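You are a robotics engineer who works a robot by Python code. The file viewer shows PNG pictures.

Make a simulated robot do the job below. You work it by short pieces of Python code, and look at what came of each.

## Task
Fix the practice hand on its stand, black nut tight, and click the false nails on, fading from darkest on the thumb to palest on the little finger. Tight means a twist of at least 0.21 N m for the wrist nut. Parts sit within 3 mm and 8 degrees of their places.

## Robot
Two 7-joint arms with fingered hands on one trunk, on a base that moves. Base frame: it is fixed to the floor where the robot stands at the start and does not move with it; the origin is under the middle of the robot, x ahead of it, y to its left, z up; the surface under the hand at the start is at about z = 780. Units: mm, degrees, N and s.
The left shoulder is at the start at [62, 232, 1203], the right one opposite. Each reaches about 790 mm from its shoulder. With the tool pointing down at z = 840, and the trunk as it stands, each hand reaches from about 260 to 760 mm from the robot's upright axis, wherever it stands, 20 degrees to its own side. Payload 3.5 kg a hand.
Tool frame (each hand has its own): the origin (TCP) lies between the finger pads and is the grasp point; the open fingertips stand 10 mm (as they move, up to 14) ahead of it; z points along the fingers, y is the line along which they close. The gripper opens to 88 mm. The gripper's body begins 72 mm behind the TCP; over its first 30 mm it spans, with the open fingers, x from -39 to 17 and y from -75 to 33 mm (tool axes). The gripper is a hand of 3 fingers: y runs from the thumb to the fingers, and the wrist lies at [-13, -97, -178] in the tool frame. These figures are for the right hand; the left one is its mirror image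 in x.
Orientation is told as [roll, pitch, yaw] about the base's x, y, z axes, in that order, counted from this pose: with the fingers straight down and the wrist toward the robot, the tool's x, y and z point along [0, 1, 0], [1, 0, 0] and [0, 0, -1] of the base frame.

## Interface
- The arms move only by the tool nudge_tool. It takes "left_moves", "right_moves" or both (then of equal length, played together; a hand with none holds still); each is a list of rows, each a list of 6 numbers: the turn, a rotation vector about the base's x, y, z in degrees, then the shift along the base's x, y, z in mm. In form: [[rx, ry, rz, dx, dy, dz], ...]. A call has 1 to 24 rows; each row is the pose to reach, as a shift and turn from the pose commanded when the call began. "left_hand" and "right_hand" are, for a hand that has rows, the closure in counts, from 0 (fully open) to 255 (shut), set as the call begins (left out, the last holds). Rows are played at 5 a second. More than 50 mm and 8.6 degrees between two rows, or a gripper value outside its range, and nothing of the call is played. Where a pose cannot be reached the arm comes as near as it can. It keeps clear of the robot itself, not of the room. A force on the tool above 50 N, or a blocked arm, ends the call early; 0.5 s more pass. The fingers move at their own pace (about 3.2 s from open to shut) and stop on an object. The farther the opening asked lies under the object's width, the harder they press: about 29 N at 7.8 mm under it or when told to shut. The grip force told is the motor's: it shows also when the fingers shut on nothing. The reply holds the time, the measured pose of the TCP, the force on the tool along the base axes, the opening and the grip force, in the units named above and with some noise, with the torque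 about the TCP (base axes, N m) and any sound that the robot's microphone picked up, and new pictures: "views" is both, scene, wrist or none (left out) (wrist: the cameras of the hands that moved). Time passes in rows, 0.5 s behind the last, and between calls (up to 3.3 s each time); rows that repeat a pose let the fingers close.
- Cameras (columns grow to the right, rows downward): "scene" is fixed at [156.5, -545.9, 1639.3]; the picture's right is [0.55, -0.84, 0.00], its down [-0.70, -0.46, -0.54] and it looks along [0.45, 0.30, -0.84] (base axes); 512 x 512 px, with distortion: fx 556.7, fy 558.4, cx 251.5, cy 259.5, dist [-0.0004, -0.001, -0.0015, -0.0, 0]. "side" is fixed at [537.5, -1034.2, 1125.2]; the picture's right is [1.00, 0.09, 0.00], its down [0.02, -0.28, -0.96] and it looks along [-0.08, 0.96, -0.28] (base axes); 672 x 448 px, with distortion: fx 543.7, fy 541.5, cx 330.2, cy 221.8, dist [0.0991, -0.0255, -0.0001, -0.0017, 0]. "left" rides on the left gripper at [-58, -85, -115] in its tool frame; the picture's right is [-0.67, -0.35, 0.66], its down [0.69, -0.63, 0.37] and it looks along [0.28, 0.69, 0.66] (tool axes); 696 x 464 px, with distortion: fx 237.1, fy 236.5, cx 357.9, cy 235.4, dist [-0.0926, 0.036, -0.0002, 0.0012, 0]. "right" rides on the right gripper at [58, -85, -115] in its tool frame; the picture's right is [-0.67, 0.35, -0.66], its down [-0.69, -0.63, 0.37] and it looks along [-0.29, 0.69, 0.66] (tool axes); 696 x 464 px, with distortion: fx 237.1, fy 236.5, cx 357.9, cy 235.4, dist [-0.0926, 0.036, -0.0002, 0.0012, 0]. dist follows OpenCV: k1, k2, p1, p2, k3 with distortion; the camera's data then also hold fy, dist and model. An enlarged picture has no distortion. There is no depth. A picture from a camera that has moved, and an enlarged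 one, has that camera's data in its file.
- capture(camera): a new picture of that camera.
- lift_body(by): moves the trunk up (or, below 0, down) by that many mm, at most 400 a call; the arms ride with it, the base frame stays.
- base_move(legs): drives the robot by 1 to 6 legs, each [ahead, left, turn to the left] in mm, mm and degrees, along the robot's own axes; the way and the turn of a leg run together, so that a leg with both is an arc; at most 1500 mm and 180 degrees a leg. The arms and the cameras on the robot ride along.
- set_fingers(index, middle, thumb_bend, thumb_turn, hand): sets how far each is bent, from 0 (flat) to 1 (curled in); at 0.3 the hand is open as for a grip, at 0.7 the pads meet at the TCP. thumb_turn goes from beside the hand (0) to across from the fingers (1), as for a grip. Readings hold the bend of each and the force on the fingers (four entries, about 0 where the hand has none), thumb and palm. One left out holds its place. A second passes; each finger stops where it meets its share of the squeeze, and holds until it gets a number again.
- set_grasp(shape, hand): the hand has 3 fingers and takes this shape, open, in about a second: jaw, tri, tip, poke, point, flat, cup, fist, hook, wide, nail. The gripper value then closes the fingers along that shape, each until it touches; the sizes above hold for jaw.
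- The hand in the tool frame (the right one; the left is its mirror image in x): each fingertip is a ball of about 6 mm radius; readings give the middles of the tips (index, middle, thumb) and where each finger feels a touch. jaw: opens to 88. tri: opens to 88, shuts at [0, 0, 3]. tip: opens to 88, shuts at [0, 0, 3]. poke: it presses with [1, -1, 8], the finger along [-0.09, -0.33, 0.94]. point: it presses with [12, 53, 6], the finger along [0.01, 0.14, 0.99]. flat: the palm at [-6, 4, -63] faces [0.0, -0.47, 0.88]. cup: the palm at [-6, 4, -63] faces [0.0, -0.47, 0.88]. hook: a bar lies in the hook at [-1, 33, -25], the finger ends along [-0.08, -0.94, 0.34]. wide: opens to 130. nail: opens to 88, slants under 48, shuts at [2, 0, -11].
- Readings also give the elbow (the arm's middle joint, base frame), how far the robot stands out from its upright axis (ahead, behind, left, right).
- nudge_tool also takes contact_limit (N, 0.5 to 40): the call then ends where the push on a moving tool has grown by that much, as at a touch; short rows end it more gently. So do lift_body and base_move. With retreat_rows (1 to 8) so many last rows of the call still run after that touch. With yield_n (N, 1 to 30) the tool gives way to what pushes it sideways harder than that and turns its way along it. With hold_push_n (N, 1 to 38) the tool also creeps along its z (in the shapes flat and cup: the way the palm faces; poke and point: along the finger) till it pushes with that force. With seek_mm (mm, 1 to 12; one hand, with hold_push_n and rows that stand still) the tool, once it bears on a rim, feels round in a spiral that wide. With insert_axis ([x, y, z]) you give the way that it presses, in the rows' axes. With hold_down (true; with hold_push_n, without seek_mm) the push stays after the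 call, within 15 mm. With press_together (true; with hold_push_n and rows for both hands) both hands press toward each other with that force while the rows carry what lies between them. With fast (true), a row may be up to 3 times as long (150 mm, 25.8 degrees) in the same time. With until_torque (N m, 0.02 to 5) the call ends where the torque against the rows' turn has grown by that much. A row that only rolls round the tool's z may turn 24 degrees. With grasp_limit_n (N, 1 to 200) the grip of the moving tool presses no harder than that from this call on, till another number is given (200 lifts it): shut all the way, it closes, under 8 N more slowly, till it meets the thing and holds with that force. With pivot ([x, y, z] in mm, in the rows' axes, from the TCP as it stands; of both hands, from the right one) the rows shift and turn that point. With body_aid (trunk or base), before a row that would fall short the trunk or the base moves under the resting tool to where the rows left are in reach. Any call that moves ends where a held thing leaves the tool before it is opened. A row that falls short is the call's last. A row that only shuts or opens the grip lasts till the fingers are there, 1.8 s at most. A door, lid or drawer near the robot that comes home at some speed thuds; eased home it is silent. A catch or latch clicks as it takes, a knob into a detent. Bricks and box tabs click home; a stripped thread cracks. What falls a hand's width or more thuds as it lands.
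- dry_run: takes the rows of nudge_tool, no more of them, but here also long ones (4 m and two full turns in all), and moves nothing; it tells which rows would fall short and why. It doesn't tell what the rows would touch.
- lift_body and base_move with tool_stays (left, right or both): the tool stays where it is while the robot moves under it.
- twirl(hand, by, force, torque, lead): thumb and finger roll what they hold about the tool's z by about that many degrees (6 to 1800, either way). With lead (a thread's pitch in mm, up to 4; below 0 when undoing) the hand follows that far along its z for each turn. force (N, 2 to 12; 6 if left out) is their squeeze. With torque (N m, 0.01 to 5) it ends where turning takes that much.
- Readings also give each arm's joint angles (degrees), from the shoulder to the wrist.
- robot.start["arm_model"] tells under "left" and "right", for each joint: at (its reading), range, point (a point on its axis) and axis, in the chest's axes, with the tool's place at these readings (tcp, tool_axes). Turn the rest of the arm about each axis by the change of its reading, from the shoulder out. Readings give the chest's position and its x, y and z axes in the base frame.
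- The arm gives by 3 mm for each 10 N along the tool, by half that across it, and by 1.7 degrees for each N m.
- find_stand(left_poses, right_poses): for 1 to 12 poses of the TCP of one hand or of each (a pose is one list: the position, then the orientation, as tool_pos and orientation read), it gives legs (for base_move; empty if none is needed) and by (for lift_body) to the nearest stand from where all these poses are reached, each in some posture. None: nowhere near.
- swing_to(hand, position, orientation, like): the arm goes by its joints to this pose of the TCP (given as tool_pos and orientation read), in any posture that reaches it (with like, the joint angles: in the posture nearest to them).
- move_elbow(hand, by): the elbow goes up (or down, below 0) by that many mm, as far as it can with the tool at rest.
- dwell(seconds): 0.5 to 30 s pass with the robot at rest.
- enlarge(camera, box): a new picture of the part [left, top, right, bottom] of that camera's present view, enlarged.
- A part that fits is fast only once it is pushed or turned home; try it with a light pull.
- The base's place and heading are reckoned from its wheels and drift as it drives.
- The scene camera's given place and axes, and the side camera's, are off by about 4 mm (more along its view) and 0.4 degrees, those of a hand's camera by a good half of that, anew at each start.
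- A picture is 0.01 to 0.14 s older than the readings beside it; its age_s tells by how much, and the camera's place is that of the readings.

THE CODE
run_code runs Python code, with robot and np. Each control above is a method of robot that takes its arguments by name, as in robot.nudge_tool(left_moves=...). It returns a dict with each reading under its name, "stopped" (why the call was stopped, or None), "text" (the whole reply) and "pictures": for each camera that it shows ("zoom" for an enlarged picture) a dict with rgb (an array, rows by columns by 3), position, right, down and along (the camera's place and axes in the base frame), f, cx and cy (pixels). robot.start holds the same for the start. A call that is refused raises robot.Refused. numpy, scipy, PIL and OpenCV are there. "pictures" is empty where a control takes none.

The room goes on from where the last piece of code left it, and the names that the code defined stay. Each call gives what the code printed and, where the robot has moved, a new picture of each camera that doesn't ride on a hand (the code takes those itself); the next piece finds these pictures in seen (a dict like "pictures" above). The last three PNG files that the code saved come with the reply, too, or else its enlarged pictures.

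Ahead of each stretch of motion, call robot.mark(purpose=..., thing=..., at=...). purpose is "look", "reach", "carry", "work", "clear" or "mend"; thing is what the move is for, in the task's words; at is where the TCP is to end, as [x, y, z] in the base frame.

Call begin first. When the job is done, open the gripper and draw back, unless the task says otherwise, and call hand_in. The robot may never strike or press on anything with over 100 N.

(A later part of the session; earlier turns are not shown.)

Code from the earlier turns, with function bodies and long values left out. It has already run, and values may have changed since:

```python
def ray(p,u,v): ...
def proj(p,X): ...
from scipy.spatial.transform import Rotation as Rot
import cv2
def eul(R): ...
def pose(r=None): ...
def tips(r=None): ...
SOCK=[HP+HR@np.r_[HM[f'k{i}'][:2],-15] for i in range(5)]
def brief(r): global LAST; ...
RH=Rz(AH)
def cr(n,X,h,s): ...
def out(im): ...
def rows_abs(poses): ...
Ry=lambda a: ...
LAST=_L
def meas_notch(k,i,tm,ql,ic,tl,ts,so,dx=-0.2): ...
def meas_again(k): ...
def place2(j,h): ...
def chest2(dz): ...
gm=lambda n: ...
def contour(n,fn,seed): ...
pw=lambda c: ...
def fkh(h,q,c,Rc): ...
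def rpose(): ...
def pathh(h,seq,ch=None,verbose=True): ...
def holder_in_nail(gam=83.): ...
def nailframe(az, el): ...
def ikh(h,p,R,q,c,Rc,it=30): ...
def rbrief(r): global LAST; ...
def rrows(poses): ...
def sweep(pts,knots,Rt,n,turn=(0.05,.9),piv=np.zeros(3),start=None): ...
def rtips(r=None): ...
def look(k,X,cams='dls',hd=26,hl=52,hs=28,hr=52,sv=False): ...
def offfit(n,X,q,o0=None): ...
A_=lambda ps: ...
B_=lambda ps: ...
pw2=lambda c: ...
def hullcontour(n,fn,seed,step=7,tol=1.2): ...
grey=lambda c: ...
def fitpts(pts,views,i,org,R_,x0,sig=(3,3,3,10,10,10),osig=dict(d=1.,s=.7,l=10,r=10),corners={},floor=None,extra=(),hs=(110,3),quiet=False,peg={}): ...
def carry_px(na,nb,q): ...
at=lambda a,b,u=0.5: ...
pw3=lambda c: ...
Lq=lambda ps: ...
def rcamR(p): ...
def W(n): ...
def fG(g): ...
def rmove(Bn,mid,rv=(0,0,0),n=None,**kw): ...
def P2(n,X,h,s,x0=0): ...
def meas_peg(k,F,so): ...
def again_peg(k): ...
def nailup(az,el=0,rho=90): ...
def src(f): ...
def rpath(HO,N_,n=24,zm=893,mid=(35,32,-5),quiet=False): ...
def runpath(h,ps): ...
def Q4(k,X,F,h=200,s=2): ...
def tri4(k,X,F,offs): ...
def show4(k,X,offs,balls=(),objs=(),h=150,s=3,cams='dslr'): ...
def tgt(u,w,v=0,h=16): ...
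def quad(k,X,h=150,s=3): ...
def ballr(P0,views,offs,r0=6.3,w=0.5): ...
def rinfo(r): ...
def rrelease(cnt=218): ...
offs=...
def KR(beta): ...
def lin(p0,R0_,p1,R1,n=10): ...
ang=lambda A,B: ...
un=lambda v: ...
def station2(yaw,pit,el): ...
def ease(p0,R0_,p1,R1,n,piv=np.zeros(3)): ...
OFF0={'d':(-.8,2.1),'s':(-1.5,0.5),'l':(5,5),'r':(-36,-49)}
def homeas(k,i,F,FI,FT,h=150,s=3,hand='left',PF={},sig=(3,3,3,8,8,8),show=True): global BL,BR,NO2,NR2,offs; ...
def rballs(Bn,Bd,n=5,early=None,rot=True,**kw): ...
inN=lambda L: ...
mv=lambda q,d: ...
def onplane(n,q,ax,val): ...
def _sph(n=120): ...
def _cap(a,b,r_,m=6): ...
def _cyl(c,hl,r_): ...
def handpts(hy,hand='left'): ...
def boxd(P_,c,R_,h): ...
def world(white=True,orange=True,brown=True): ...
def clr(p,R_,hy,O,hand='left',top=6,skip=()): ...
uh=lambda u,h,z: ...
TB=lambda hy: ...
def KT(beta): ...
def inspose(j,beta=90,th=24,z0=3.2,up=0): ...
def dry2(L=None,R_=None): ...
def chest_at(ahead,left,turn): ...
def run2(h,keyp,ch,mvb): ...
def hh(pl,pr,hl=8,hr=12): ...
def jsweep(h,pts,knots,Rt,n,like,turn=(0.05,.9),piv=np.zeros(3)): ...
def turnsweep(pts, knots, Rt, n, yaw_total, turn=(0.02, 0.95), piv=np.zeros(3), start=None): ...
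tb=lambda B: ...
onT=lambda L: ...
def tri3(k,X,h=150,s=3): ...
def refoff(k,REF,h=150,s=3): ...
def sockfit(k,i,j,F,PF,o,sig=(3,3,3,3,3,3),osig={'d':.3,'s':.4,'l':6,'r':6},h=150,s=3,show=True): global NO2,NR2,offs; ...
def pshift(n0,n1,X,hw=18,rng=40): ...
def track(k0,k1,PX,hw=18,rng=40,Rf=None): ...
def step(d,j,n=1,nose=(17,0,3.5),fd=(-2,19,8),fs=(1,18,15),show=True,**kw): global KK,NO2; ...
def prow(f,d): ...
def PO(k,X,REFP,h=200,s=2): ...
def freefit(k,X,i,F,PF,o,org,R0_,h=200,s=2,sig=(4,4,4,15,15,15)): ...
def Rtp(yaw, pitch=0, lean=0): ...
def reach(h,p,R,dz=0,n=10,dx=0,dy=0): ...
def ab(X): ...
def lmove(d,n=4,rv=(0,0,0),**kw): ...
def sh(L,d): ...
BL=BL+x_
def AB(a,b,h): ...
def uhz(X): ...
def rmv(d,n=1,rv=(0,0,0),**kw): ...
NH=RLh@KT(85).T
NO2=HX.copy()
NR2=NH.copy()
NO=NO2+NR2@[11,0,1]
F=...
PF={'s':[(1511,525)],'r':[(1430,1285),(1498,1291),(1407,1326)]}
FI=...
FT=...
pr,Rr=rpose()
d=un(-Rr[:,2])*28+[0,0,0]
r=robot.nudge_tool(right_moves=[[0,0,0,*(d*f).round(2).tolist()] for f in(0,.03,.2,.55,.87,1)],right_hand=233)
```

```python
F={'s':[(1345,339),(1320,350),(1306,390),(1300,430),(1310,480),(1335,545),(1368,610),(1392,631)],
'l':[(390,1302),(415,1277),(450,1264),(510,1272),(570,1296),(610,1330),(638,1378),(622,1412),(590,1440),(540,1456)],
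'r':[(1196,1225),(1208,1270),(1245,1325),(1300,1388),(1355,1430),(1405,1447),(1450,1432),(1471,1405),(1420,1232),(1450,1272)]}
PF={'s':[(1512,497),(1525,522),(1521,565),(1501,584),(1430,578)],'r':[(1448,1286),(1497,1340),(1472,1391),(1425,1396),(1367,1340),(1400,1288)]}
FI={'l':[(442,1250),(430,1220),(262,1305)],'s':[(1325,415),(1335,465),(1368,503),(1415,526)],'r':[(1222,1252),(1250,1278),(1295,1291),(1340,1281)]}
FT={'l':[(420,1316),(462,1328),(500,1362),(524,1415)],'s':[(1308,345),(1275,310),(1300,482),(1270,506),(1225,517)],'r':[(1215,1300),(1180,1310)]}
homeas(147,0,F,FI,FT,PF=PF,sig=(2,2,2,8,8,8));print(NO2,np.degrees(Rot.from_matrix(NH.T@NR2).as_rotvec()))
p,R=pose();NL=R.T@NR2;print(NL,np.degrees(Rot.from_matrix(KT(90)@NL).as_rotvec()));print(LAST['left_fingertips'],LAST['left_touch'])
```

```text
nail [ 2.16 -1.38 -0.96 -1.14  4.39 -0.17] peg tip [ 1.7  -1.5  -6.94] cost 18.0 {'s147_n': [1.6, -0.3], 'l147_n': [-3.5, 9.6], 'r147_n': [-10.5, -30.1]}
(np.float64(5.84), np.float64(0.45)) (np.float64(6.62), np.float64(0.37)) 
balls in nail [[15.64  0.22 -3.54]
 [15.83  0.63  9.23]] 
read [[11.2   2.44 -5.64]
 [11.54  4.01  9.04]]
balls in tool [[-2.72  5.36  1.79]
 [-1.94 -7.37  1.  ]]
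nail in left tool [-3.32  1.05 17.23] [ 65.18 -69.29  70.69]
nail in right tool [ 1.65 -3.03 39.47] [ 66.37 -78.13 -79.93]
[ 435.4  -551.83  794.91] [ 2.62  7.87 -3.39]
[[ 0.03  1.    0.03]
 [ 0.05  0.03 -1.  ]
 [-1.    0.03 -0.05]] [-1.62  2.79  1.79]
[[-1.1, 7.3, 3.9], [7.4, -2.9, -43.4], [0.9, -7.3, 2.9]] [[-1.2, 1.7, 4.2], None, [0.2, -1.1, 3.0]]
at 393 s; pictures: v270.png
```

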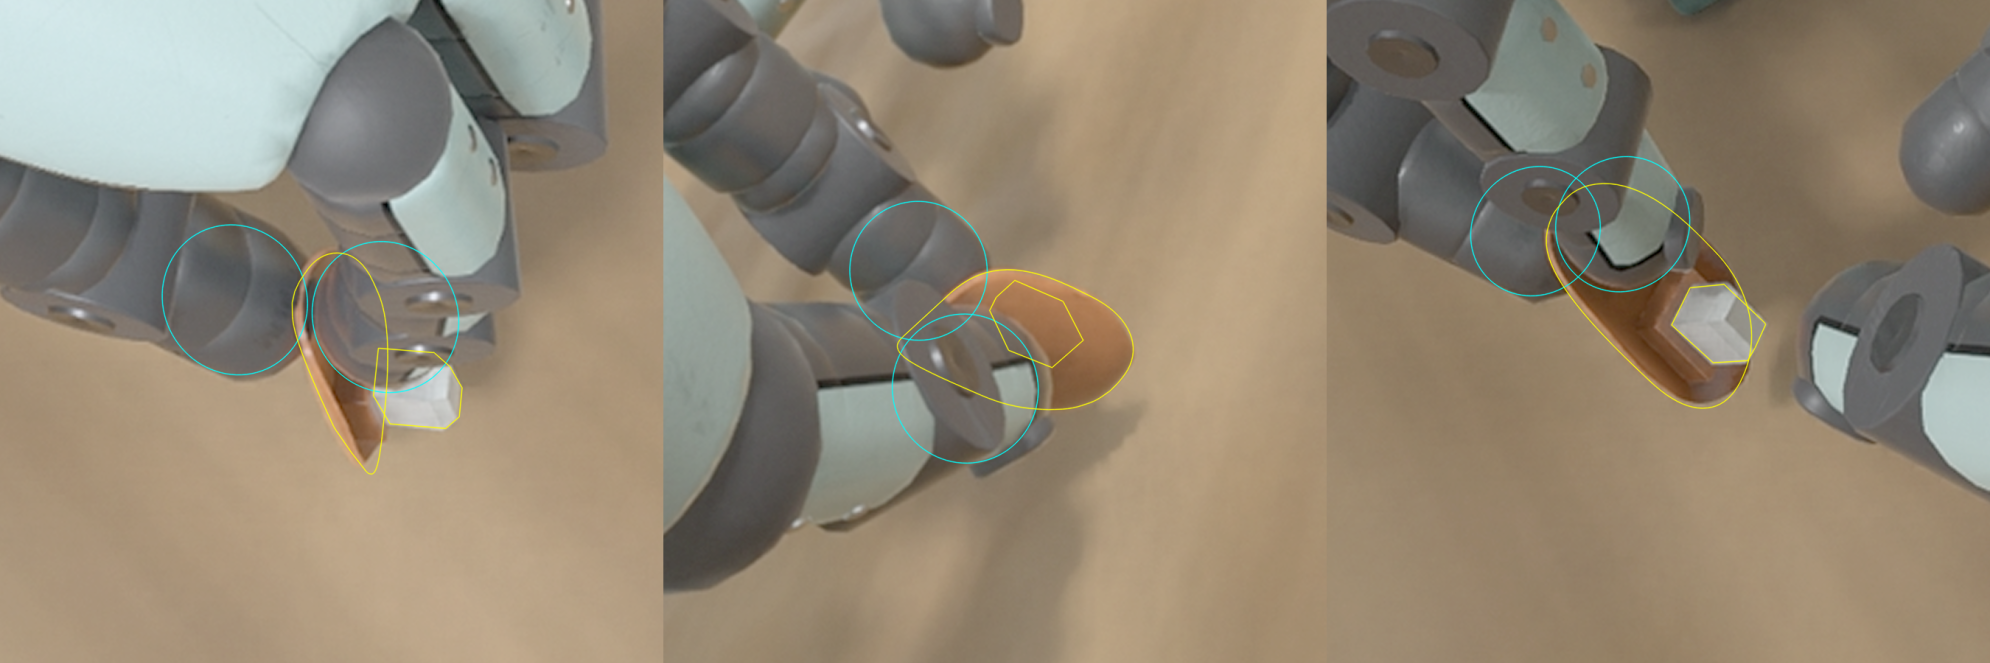

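```python
BOXL=[295,150,445,250]
def lcam(cam='left'):
    p=robot.capture(camera=cam)['pictures'][cam];return robot.enlarge(camera=cam,box=BOXL)['pictures']['zoom']['rgb'].copy()
pc=robot.capture(camera='left')['pictures']['left'];c_=proj(pc,NO2+NR2@[6,0,2])[0];BOXL=[c_[0]-60,c_[1]-40,c_[0]+60,c_[1]+40]
A0=lcam();r=robot.dwell(seconds=1.0);brief(r);A1=lcam()
def cmp(A0,A1):
    g0=cv2.cvtColor(A0,cv2.COLOR_RGB2GRAY);g1=cv2.cvtColor(A1,cv2.COLOR_RGB2GRAY);d=np.clip(128+4*(A1.astype(int)-A0),0,255).astype(np.uint8);out(np.hstack([A1,d]))
cmp(A0,A1)
p,R=pose();NOl=np.array([0.,0.3,4.7])-NL@[14.8,0.4,2.85]
for dz in(50,70,100):
    Rt=RH@Ry(-26)@NL.T;print(dz,reach('left',SOCK[2]+RH@[-1.5,0,3]-Rt@NOl,Rt,dz,14))
print(eul(Rt),LAST['chest position'])
```

```text
t: 393.6 | tool_pos: [436.0, -542.9, 811.0] | orientation: [-1.8, -24.6, -65.7] | wrist_force: [0.0, -0.2, 0.2] | mean force: [0.09, 0.02, 0.08] | ft_torque: [-0.03, 0.01, 0.05] | finger_gap: 0.1 | gripper_force: 2.1 | finger forces: [2.2, 0.1, 0.0, 0.0, 2.2, 0.0] | fingertips: [[-1.1, 7.3, 3.9], [7.4, -2.9, -43.4], [0.9, -7.3, 2.9]] | touch: [[-1.4, 2.5, 4.5], -, [0.5, -1.2, 3.0]] | joint angles: [32.7, 13.2, -48.9, 99.7, 28.6, -50.0, 28.7]
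50 ['q[56, 65, -88, 139, 49, -88, -58] mg5 el[395, 69, 1122] wr[331, -196, 1030]', 'q[-8, 1, -13, 137, 39, -121, -133] mg7 el[97, -86, 903] wr[331, -196, 1030]']
70 ['q[56, 63, -92, 136, 45, -85, -57] mg8 el[397, 63, 1136] wr[331, -196, 1030]', 'q[1, 31, -29, 135, 46, -110, -106] mg9 el[182, 38, 954] wr[331, -196, 1030]', 'q[-12, -13, -7, 134, 135, 111, -46] mg10 el[63, -153, 935] wr[331, -196, 1030]']
100 ['q[56, 60, -97, 131, 40, -81, -56] mg13 el[400, 53, 1156] wr[331, -196, 1030]']
[  4.7   61.14 165.07] [49.4, -325.3, 1154.9]
at 394 s; pictures: scene, side, v271.png
```

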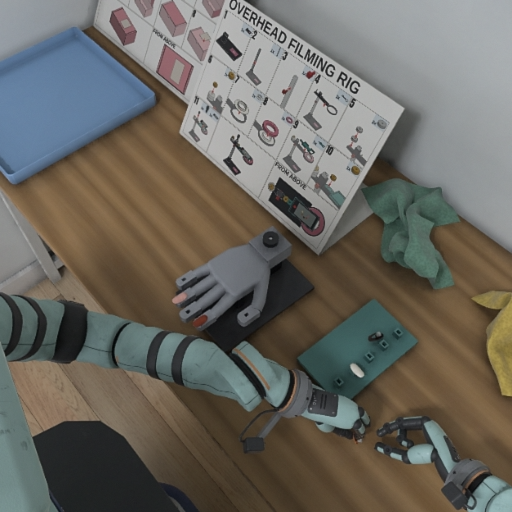

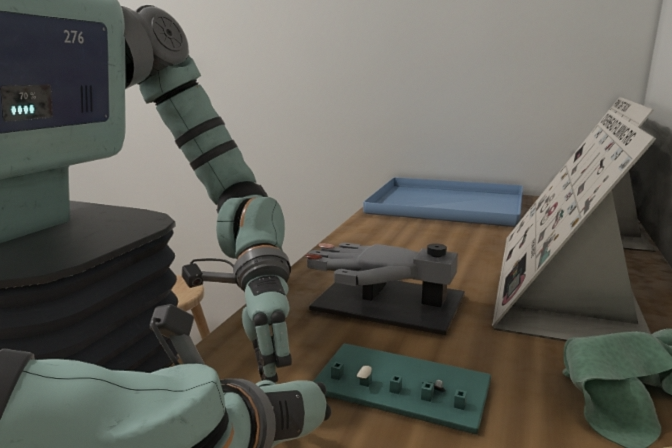

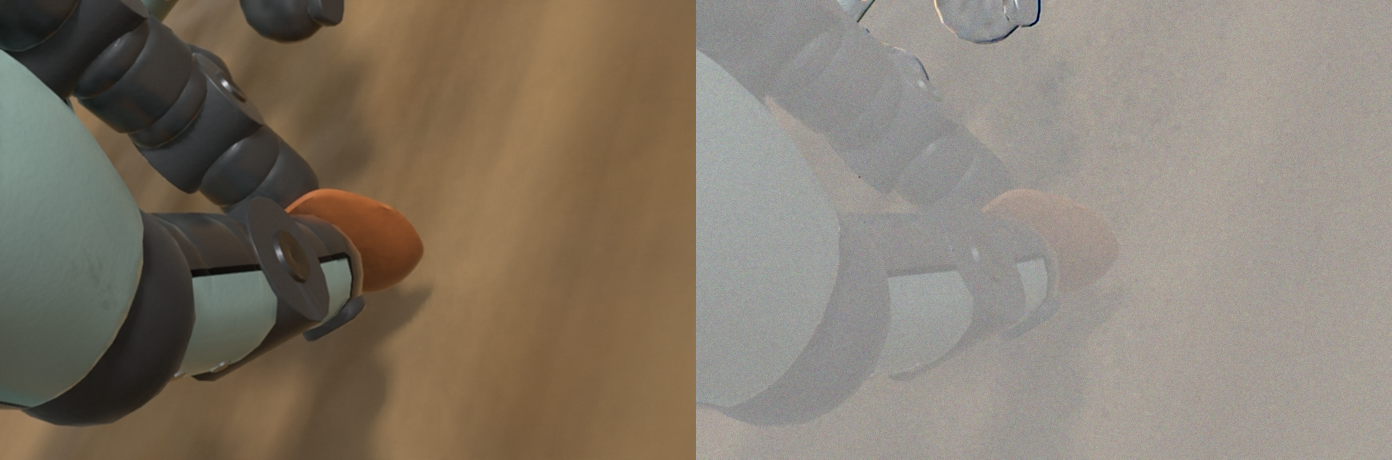

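```python
p,R=pose();robot.mark(purpose='carry',thing='orange false nail',at=(p+[0,0,70]).round(1).tolist())
r=robot.lift_body(by=70);brief(r);print(r['chest position'],r['right_tool_pos'])
Rt=RH@Ry(-25)@NL.T;E=SOCK[2]+RH@[-1.5,0,15]
ps=jsweep('left',[np.array([445,-430,872.]),np.array([446,-310,874.]),E+[-2,-14,9],E],[0,.36,.7,.93,1],Rt,24,[56,63,-92,136,45,-85,-57],turn=(0,.95),piv=NOl)
print(runpath('left',ps));print(dry2(ps));O=world(True,False,True)
print([clr(a,b,6.5,O,'left',1)[0] for a,b in ps]);print(hh(ps,[rpose()]*24,7,9))
```

```text
t: 395.0 | tool_pos: [434.9, -543.3, 878.3] | orientation: [-1.7, -25.0, -65.7] | wrist_force: [-0.1, -0.1, 0.8] | ft_torque: [0.04, 0.0, 0.05] | finger_gap: 0.1 | gripper_force: 1.8 | finger forces: [2.2, 0.0, 0.0, 0.0, 2.2, 0.0] | fingertips: [[-1.1, 7.3, 3.9], [7.4, -2.9, -43.4], [0.9, -7.3, 2.9]] | touch: [[-1.1, 2.2, 3.7], -, [-0.3, -1.0, 2.4]] | joint angles: [30.1, 11.2, -47.6, 94.8, 31.2, -47.0, 23.4]
[28.6, -318.2, 1227.0] [448.8, -582.1, 885.4]
left q1 [ 56.  62. -93. 134.  47. -83. -59.] e 0.0 turn 148 maxstep 8.1
err 0 minmg 9 endmg 10 zw 1003 q [ 58.  62. -95. 134.  46. -82. -57.] elb [ 388.   61. 1156.] wr [ 328. -195. 1040.]
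every row is in reach
[(86.3, 'tnail', 'table'), (87.4, 'tnail', 'table'), (88.6, 'tnail', 'table'), (87.7, 'tnail', 'post0'), (88.3, 'tnail', 'post0'), (91.3, 'tnail', 'post0'), (95.0, 'tnail', 'table'), (96.7, 'tnail', 'table'), (98.2, 'tnail', 'table'), (98.2, 'inail', 'table'), (86.4, 'tnail', 'f0'), (73.2, 'tnail', 'f0'), (62.9, 'tnail', 'f0'), (56.2, 'tnail', 'cap0'), (54.1, 'tnail', 'cap0'), (51.6, 'i0', 'f1'), (39.8, 'inail', 'f1'), (29.7, 'inail', 'f1'), (24.2, 'inail', 'f1'), (22.6, 'inail', 'cap1'), (21.9, 'inail', 'f2'), (18.6, 'inail', 'f2'), (14.9, 'inail', 'f2'), (11.4, 'inail', 'cap2')]
[22, 30, 40, 50, 62, 74, 87, 100, 114, 130, 147, 166, 185, 205, 225, 243, 261, 278, 294, 307, 317, 323, 329, 333]
at 395 s; pictures: scene, side
```

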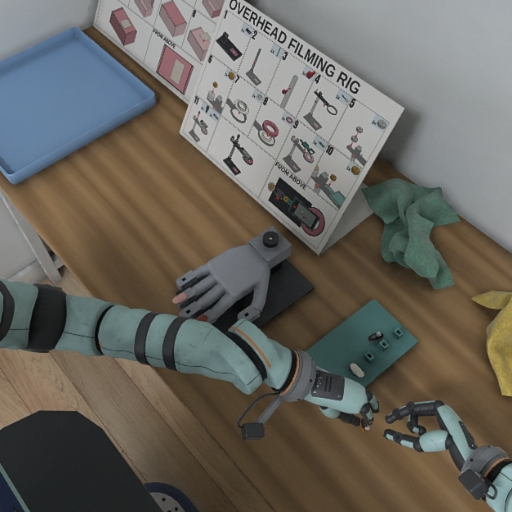

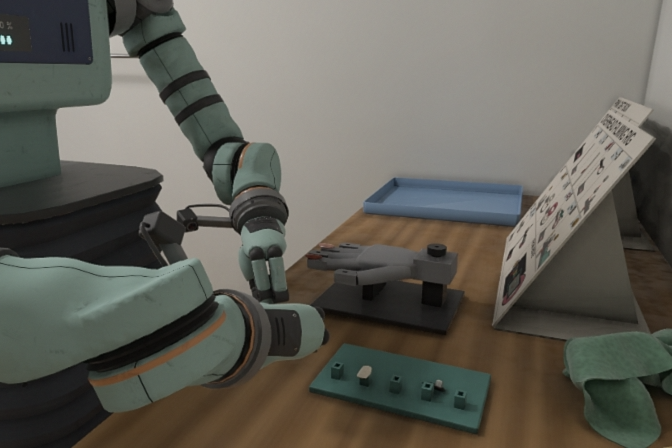

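```python
robot.mark(purpose='carry',thing='orange false nail',at=ps[-1][0].round(1).tolist())
r=robot.nudge_tool(left_moves=rows_abs(ps));brief(r)
p,R=pose();NO2=p+R@NOl;NR2=R@NL;NO=SOCK[2]+RH@[5,0,9]
KK=148;look(148,NO,'dls',hd=24,hs=28,hl=60);tri3(148,NO)
```

```text
t: 400.3 | tool_pos: [436.6, -225.2, 871.2] | orientation: [5.4, 62.3, 166.1] | wrist_force: [0.4, 0.4, 0.3] | ft_torque: [-0.01, -0.01, 0.0] | finger_gap: 0.1 | gripper_force: 1.7 | finger forces: [2.2, 0.0, 0.1, 0.0, 2.2, 0.0] | fingertips: [[-1.4, 6.7, 4.2], [7.4, -2.9, -43.4], [0.9, -7.3, 2.9]] | touch: [[-0.8, 1.6, 4.1], -, [-0.4, -2.2, 3.9]] | joint angles: [57.8, 62.7, -95.3, 135.1, 45.8, -82.3, -56.3]
at 400 s; pictures: scene, side, v272.png
```

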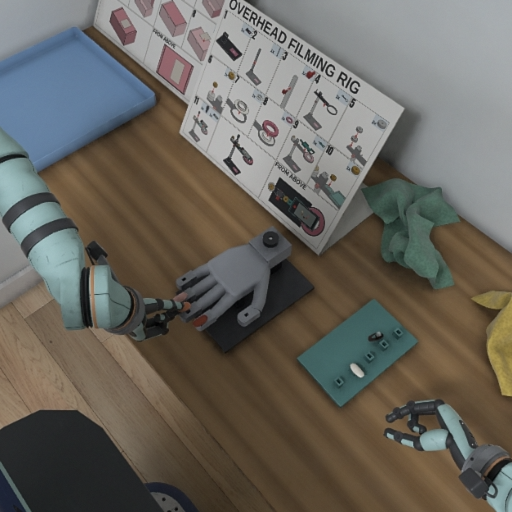

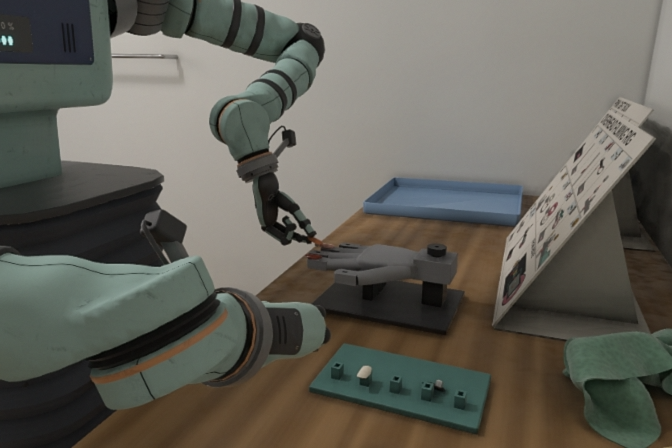

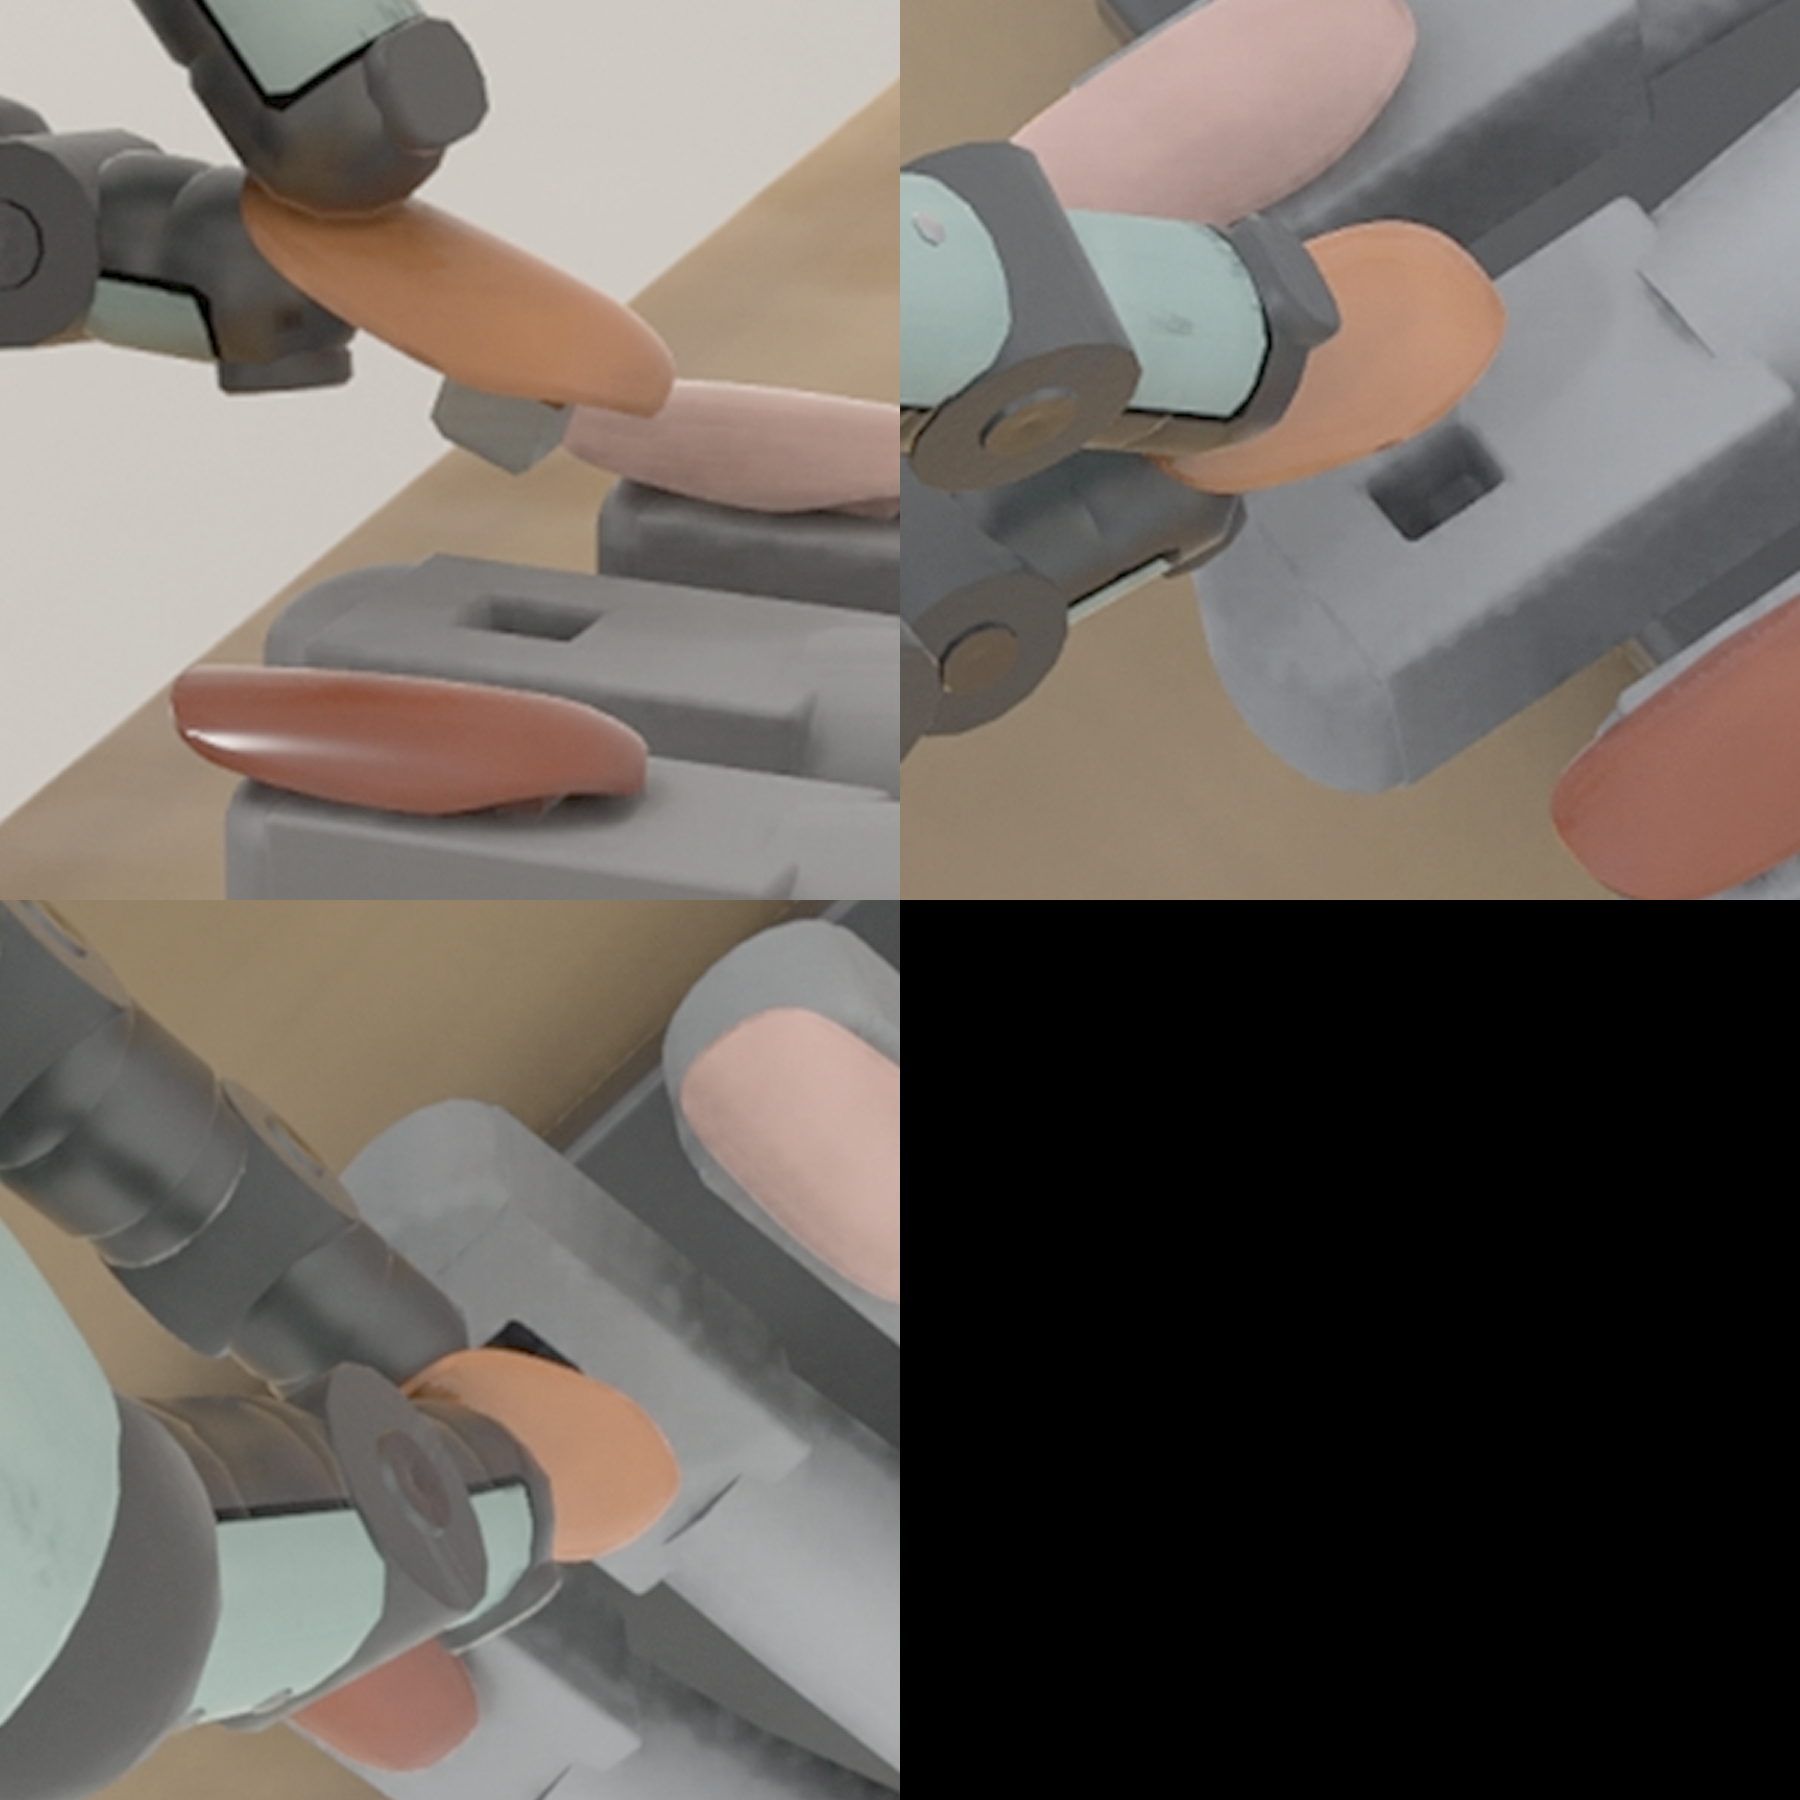

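```python
REF={'d':[((452,623),2,(3.6,2.5)),((488,596),2,(3.6,-2.5)),((606,613),2,(-3.6,-2.5)),((572,642),2,(-3.6,2.5))],
's':[((1365,488),2,(3.6,-2.5)),((1412,543),2,(3.6,2.5)),((1508,477),2,(-3.6,2.5)),((1462,420),2,(-3.6,-2.5))],
'l':[((513,1318),2,(3.6,-2.5))]}
OS=refoff(148,REF)
F={'d':[(243,205),(248,235),(280,277),(340,320),(420,363),(490,393),(430,205),(520,247),(600,287),(650,330),(674,370),(668,405),(655,417)],
's':[(1315,238),(1360,224),(1410,221),(1455,243),(1490,280),(1505,315),(1490,362),(1450,408),(1400,443),(1330,473),(1260,490),(1210,492),(1170,478)],
'l':[(408,1385),(440,1358),(480,1347),(540,1357),(600,1385),(650,1422),(680,1478),(665,1515),(630,1548),(580,1562)]}
PF={'d':[(431,418),(443,385),(440,438),(515,474),(545,458),(565,425),(478,457)]}
sockfit(148,0,2,F,PF,OS)
def balls(k,FI,FT,j):
    global BL
    tp=tips();BL=np.array([ballr(tp[0],Q4(k,NO,FI,150,3),offs,5.75,1.5)[0],ballr(tp[2],Q4(k,NO,FT,150,3),offs,6.4,1.5)[0]]);print('balls in nail',(BL-NO2)@NR2,'\nin socket',(BL-SOCK[j])@RH)
balls(148,{'d':[(352,335),(225,167)],'l':[(468,1335),(458,1305),(280,1390)]},{'d':[(250,178),(300,210),(345,216),(395,203),(438,165)],'s':[(1303,370),(1285,410),(1250,442)],'l':[(450,1400),(495,1415),(530,1450),(553,1505)]},2)
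for q in((223,393),(350,384),(655,417),(515,474)):
    o_,d_=ray(W('d148_n'),*(Q4(148,NO,{'d':[q]},150,3)['d148_n'][0]-offs['d148_n']));o_=(o_-SOCK[2])@RH;d_=d_@RH;v0=((BL[0]-SOCK[2])@RH)[1]
    print(q,[ (o_+d_*(v0+dv-o_[1])/d_[1]).round(1).tolist() for dv in(1.2,3.5)])
```

```text
d [-0.58  1.25] [0.45 0.34]
s [0.46 2.08] [0.92 0.66]
l [ 9.73 17.71] [0. 0.]
nail [ 1.57 -1.17 -2.79 -2.82  3.25  0.37] peg tip [ 1.23 -1.47 -8.77] cost 21.5 {'d148_n': [-0.6, 1.3], 's148_n': [0.5, 1.9], 'l148_n': [9.7, 24.3]}
IN SOCKET origin [ 1.77 -3.32 14.05] peg tip [ 3.99 -3.58  8.48] rpy [ -2.78 -21.66   0.72]
TCP [15.41 -1.86 27.19] nail in tool [-2.14  5.23 18.13]
balls in nail [[15.87  0.1  -2.34]
 [15.29  0.29  9.64]] 
in socket [[17.38 -3.13 17.72]
 [12.42 -2.43 28.62]]
(223, 393) [[19.8, -1.9, 10.2], [18.7, 0.4, 11.1]]
(350, 384) [[11.9, -1.9, 11.8], [10.8, 0.4, 12.6]]
(655, 417) [[-6.9, -1.9, 12.3], [-7.9, 0.4, 13.1]]
(515, 474) [[1.7, -1.9, 7.8], [0.6, 0.4, 8.6]]
at 400 s; pictures: v273.png
```

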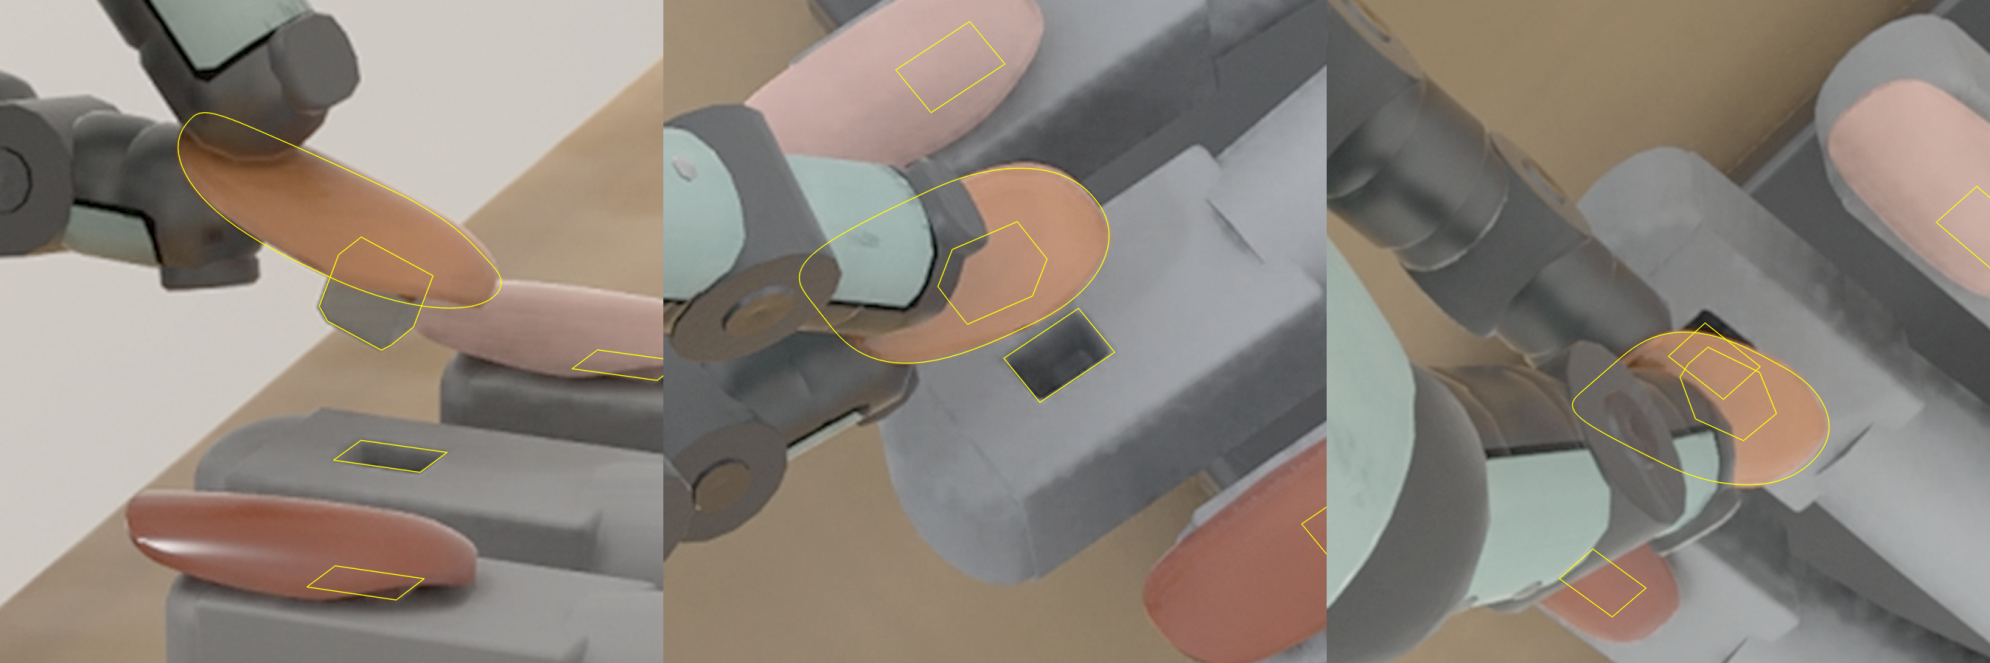

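```python
p,R=pose();d=RH@[-3.0,2.95,-6.2];robot.mark(purpose='carry',thing='orange false nail',at=(p+d).round(1).tolist())
lmove(d,3,RH@[2.5,0,0]);NO2=NO2+d+RH@[0,.4,0];NR2=Rot.from_rotvec(np.radians(2.5)*RH[:,0]).as_matrix()@NR2
KK=149;look(149,NO,'dls',hd=24,hs=28,hl=60);tri3(149,NO)
```

```text
t: 401.3 | tool_pos: [436.7, -228.8, 865.6] | orientation: [9.9, 62.3, 170.2] | wrist_force: [0.1, 0.1, 0.0] | ft_torque: [0.05, -0.01, 0.04] | finger_gap: 0.1 | gripper_force: 1.9 | finger forces: [2.3, 0.1, 0.1, 0.1, 2.2, 0.0] | fingertips: [[-1.4, 6.7, 4.2], [7.4, -2.9, -43.4], [0.9, -7.3, 2.9]] | touch: [[-0.7, 1.4, 3.9], -, [1.0, -1.0, 4.3]] | joint angles: [56.8, 62.7, -95.0, 133.8, 43.5, -78.7, -57.2]
at 401 s; pictures: scene, side, v274.png
```

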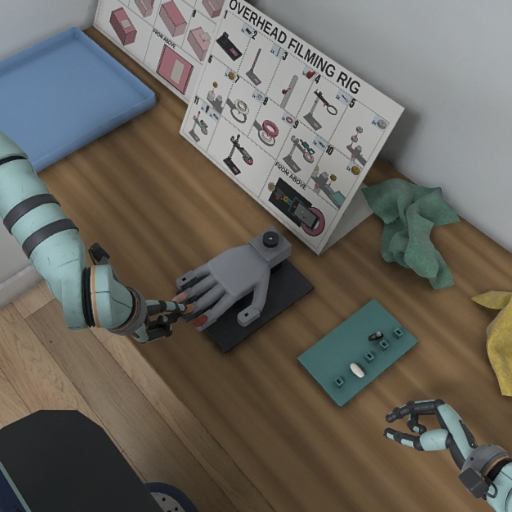

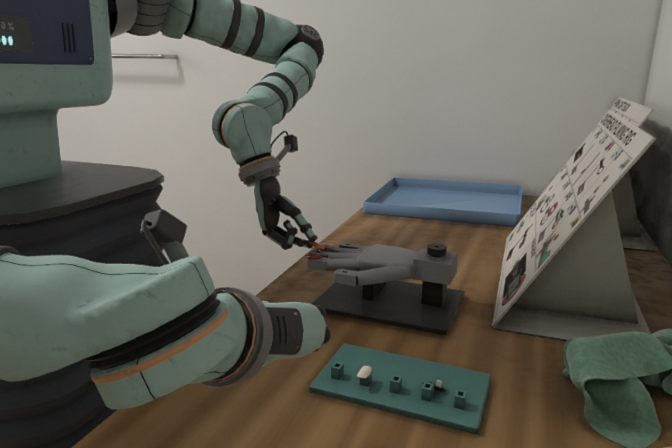

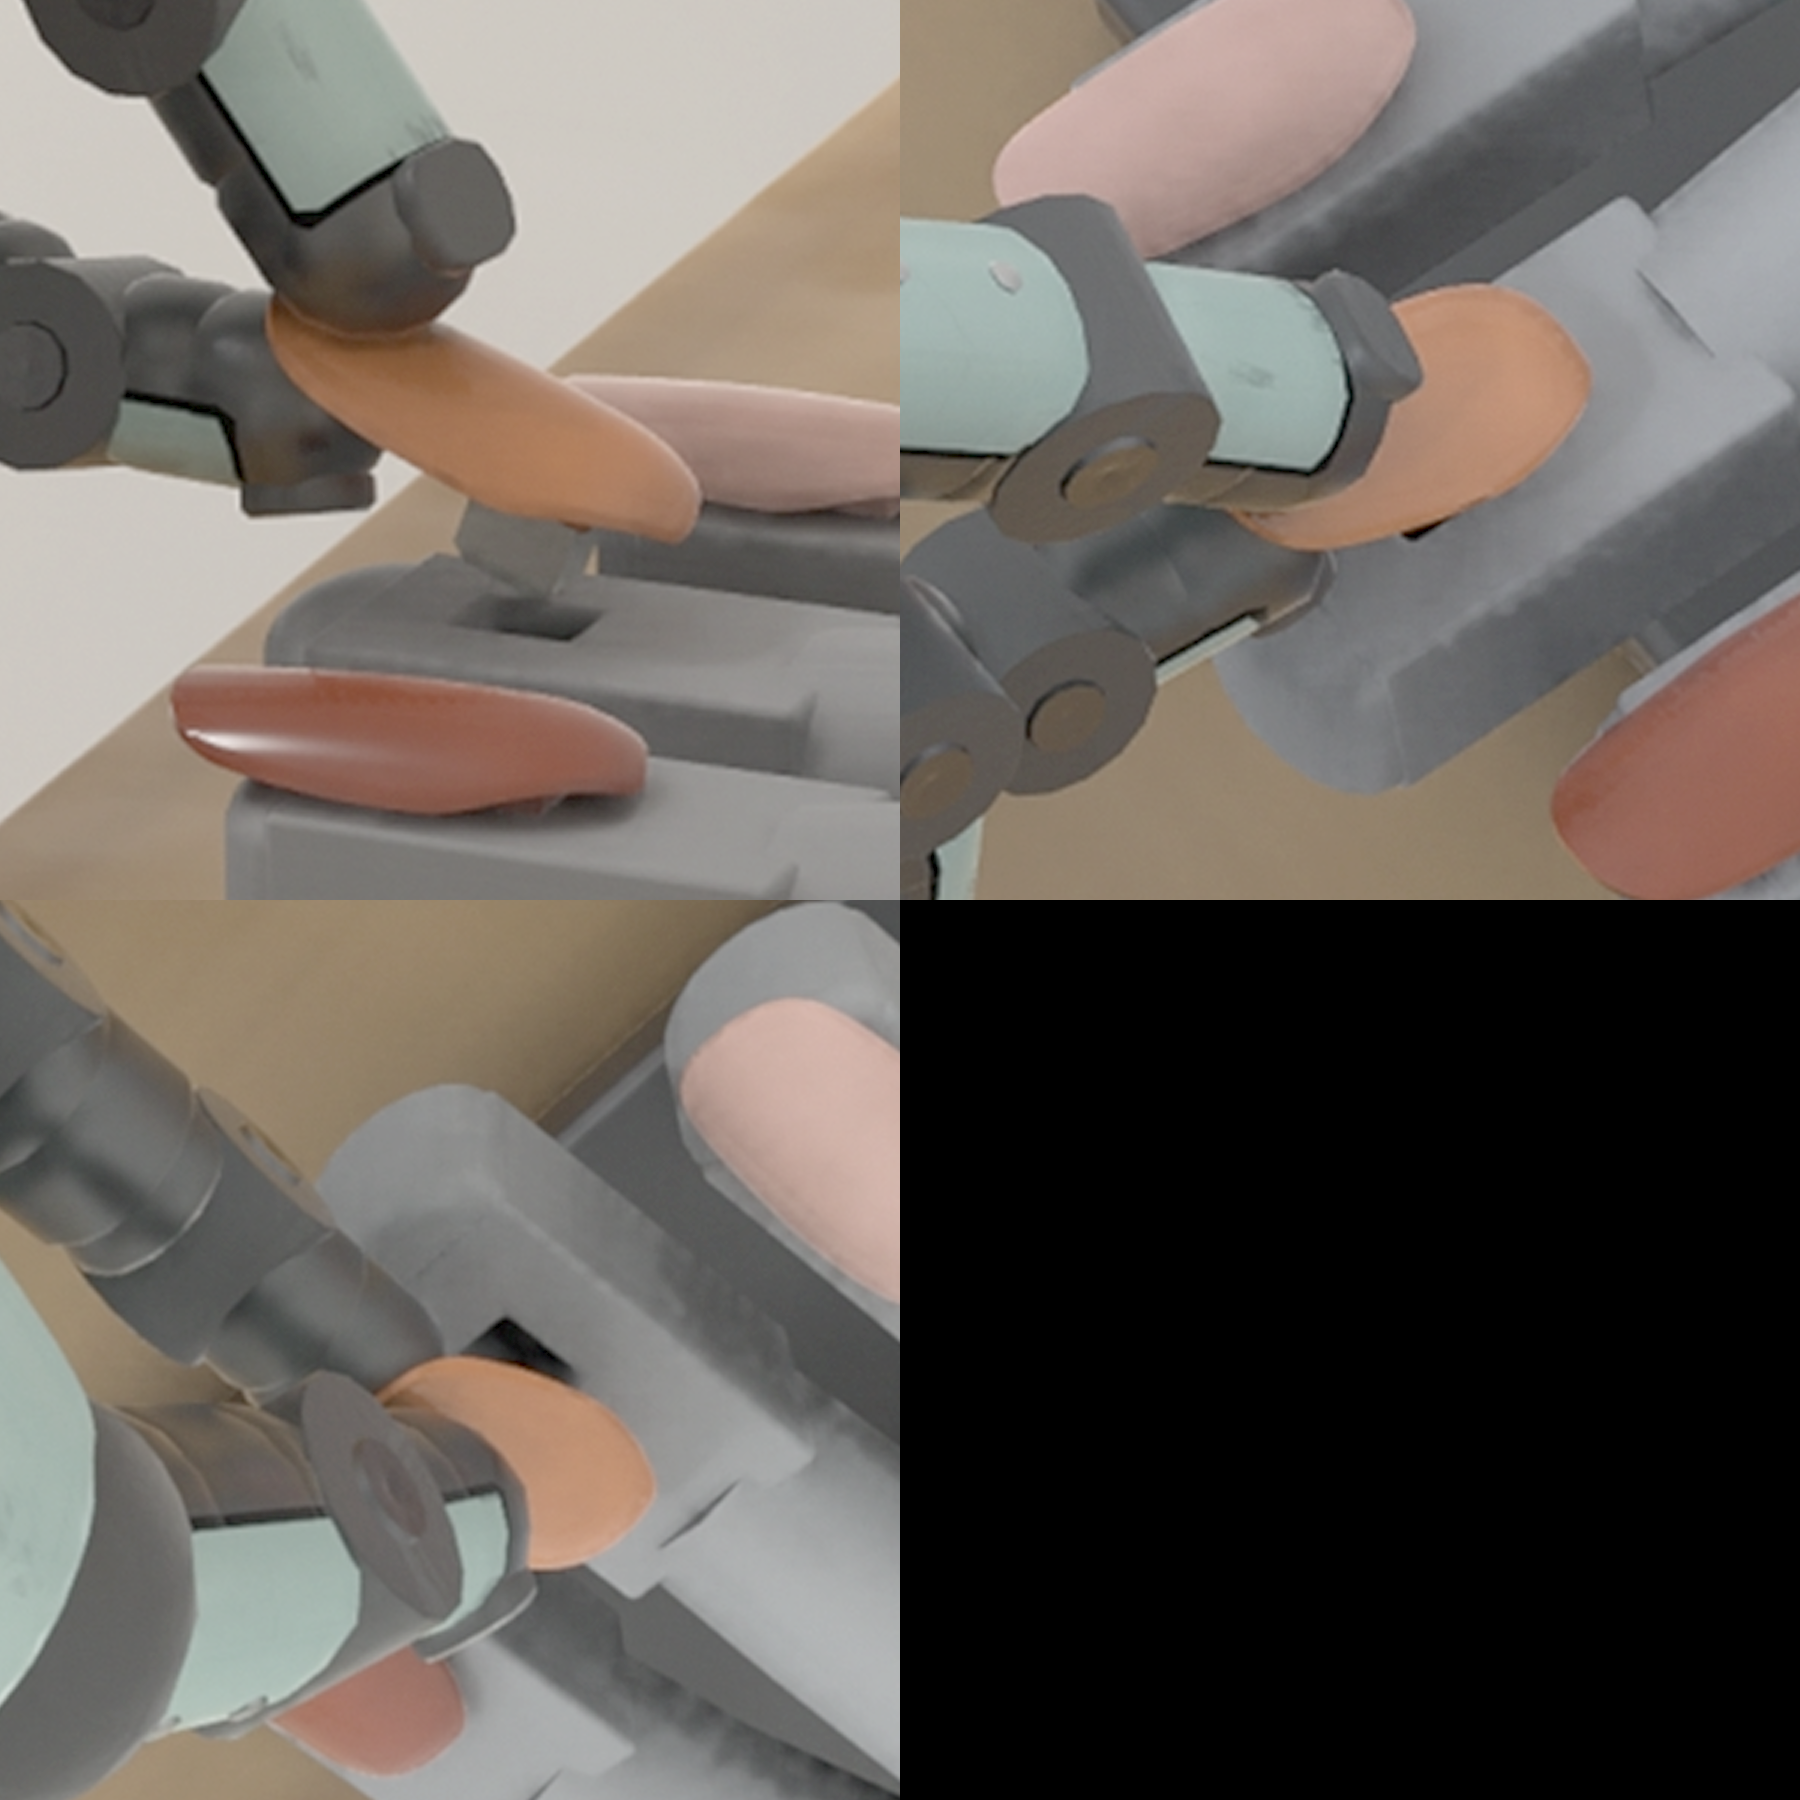

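```python
OS.update(refoff(149,{'l':[((507,1315),2,(3.6,-2.5))]}))
F={'d':[(269,325),(273,355),(305,398),(365,443),(445,487),(515,518),(456,327),(546,370),(626,412),(676,455),(700,495),(694,531),(680,543)],
's':[(1400,298),(1445,286),(1495,284),(1540,305),(1575,342),(1592,378),(1576,425),(1536,470),(1486,504),(1416,533),(1346,549),(1296,550),(1256,536)],
'l':sh([(408,1385),(440,1358),(480,1347),(540,1357),(600,1385),(650,1422),(680,1478),(665,1515),(630,1548),(580,1562)],(-25,8))}
PF={'d':[(455,542),(466,508),(463,562),(538,600),(570,584),(589,549),(500,582)]}
sockfit(149,0,2,F,PF,OS,sig=(2,2,2,1,1,1))
```

```text
l [ 6.97 18.89] [0. 0.]
nail [ 0.06  0.11  0.26 -1.18  0.06  0.13] peg tip [ 0.05 -0.01 -5.74] cost 24.5 {'d149_n': [-0.6, 1.3], 's149_n': [0.5, 2.0], 'l149_n': [3.9, 24.5]}
IN SOCKET origin [-1.27  0.14  8.1 ] peg tip [0.94 0.   2.53] rpy [ -1.32 -21.61  -0.13]
TCP [12.55  2.42 20.24] nail in tool [-3.3   4.18 17.75]
at 401 s; pictures: v275.png
```

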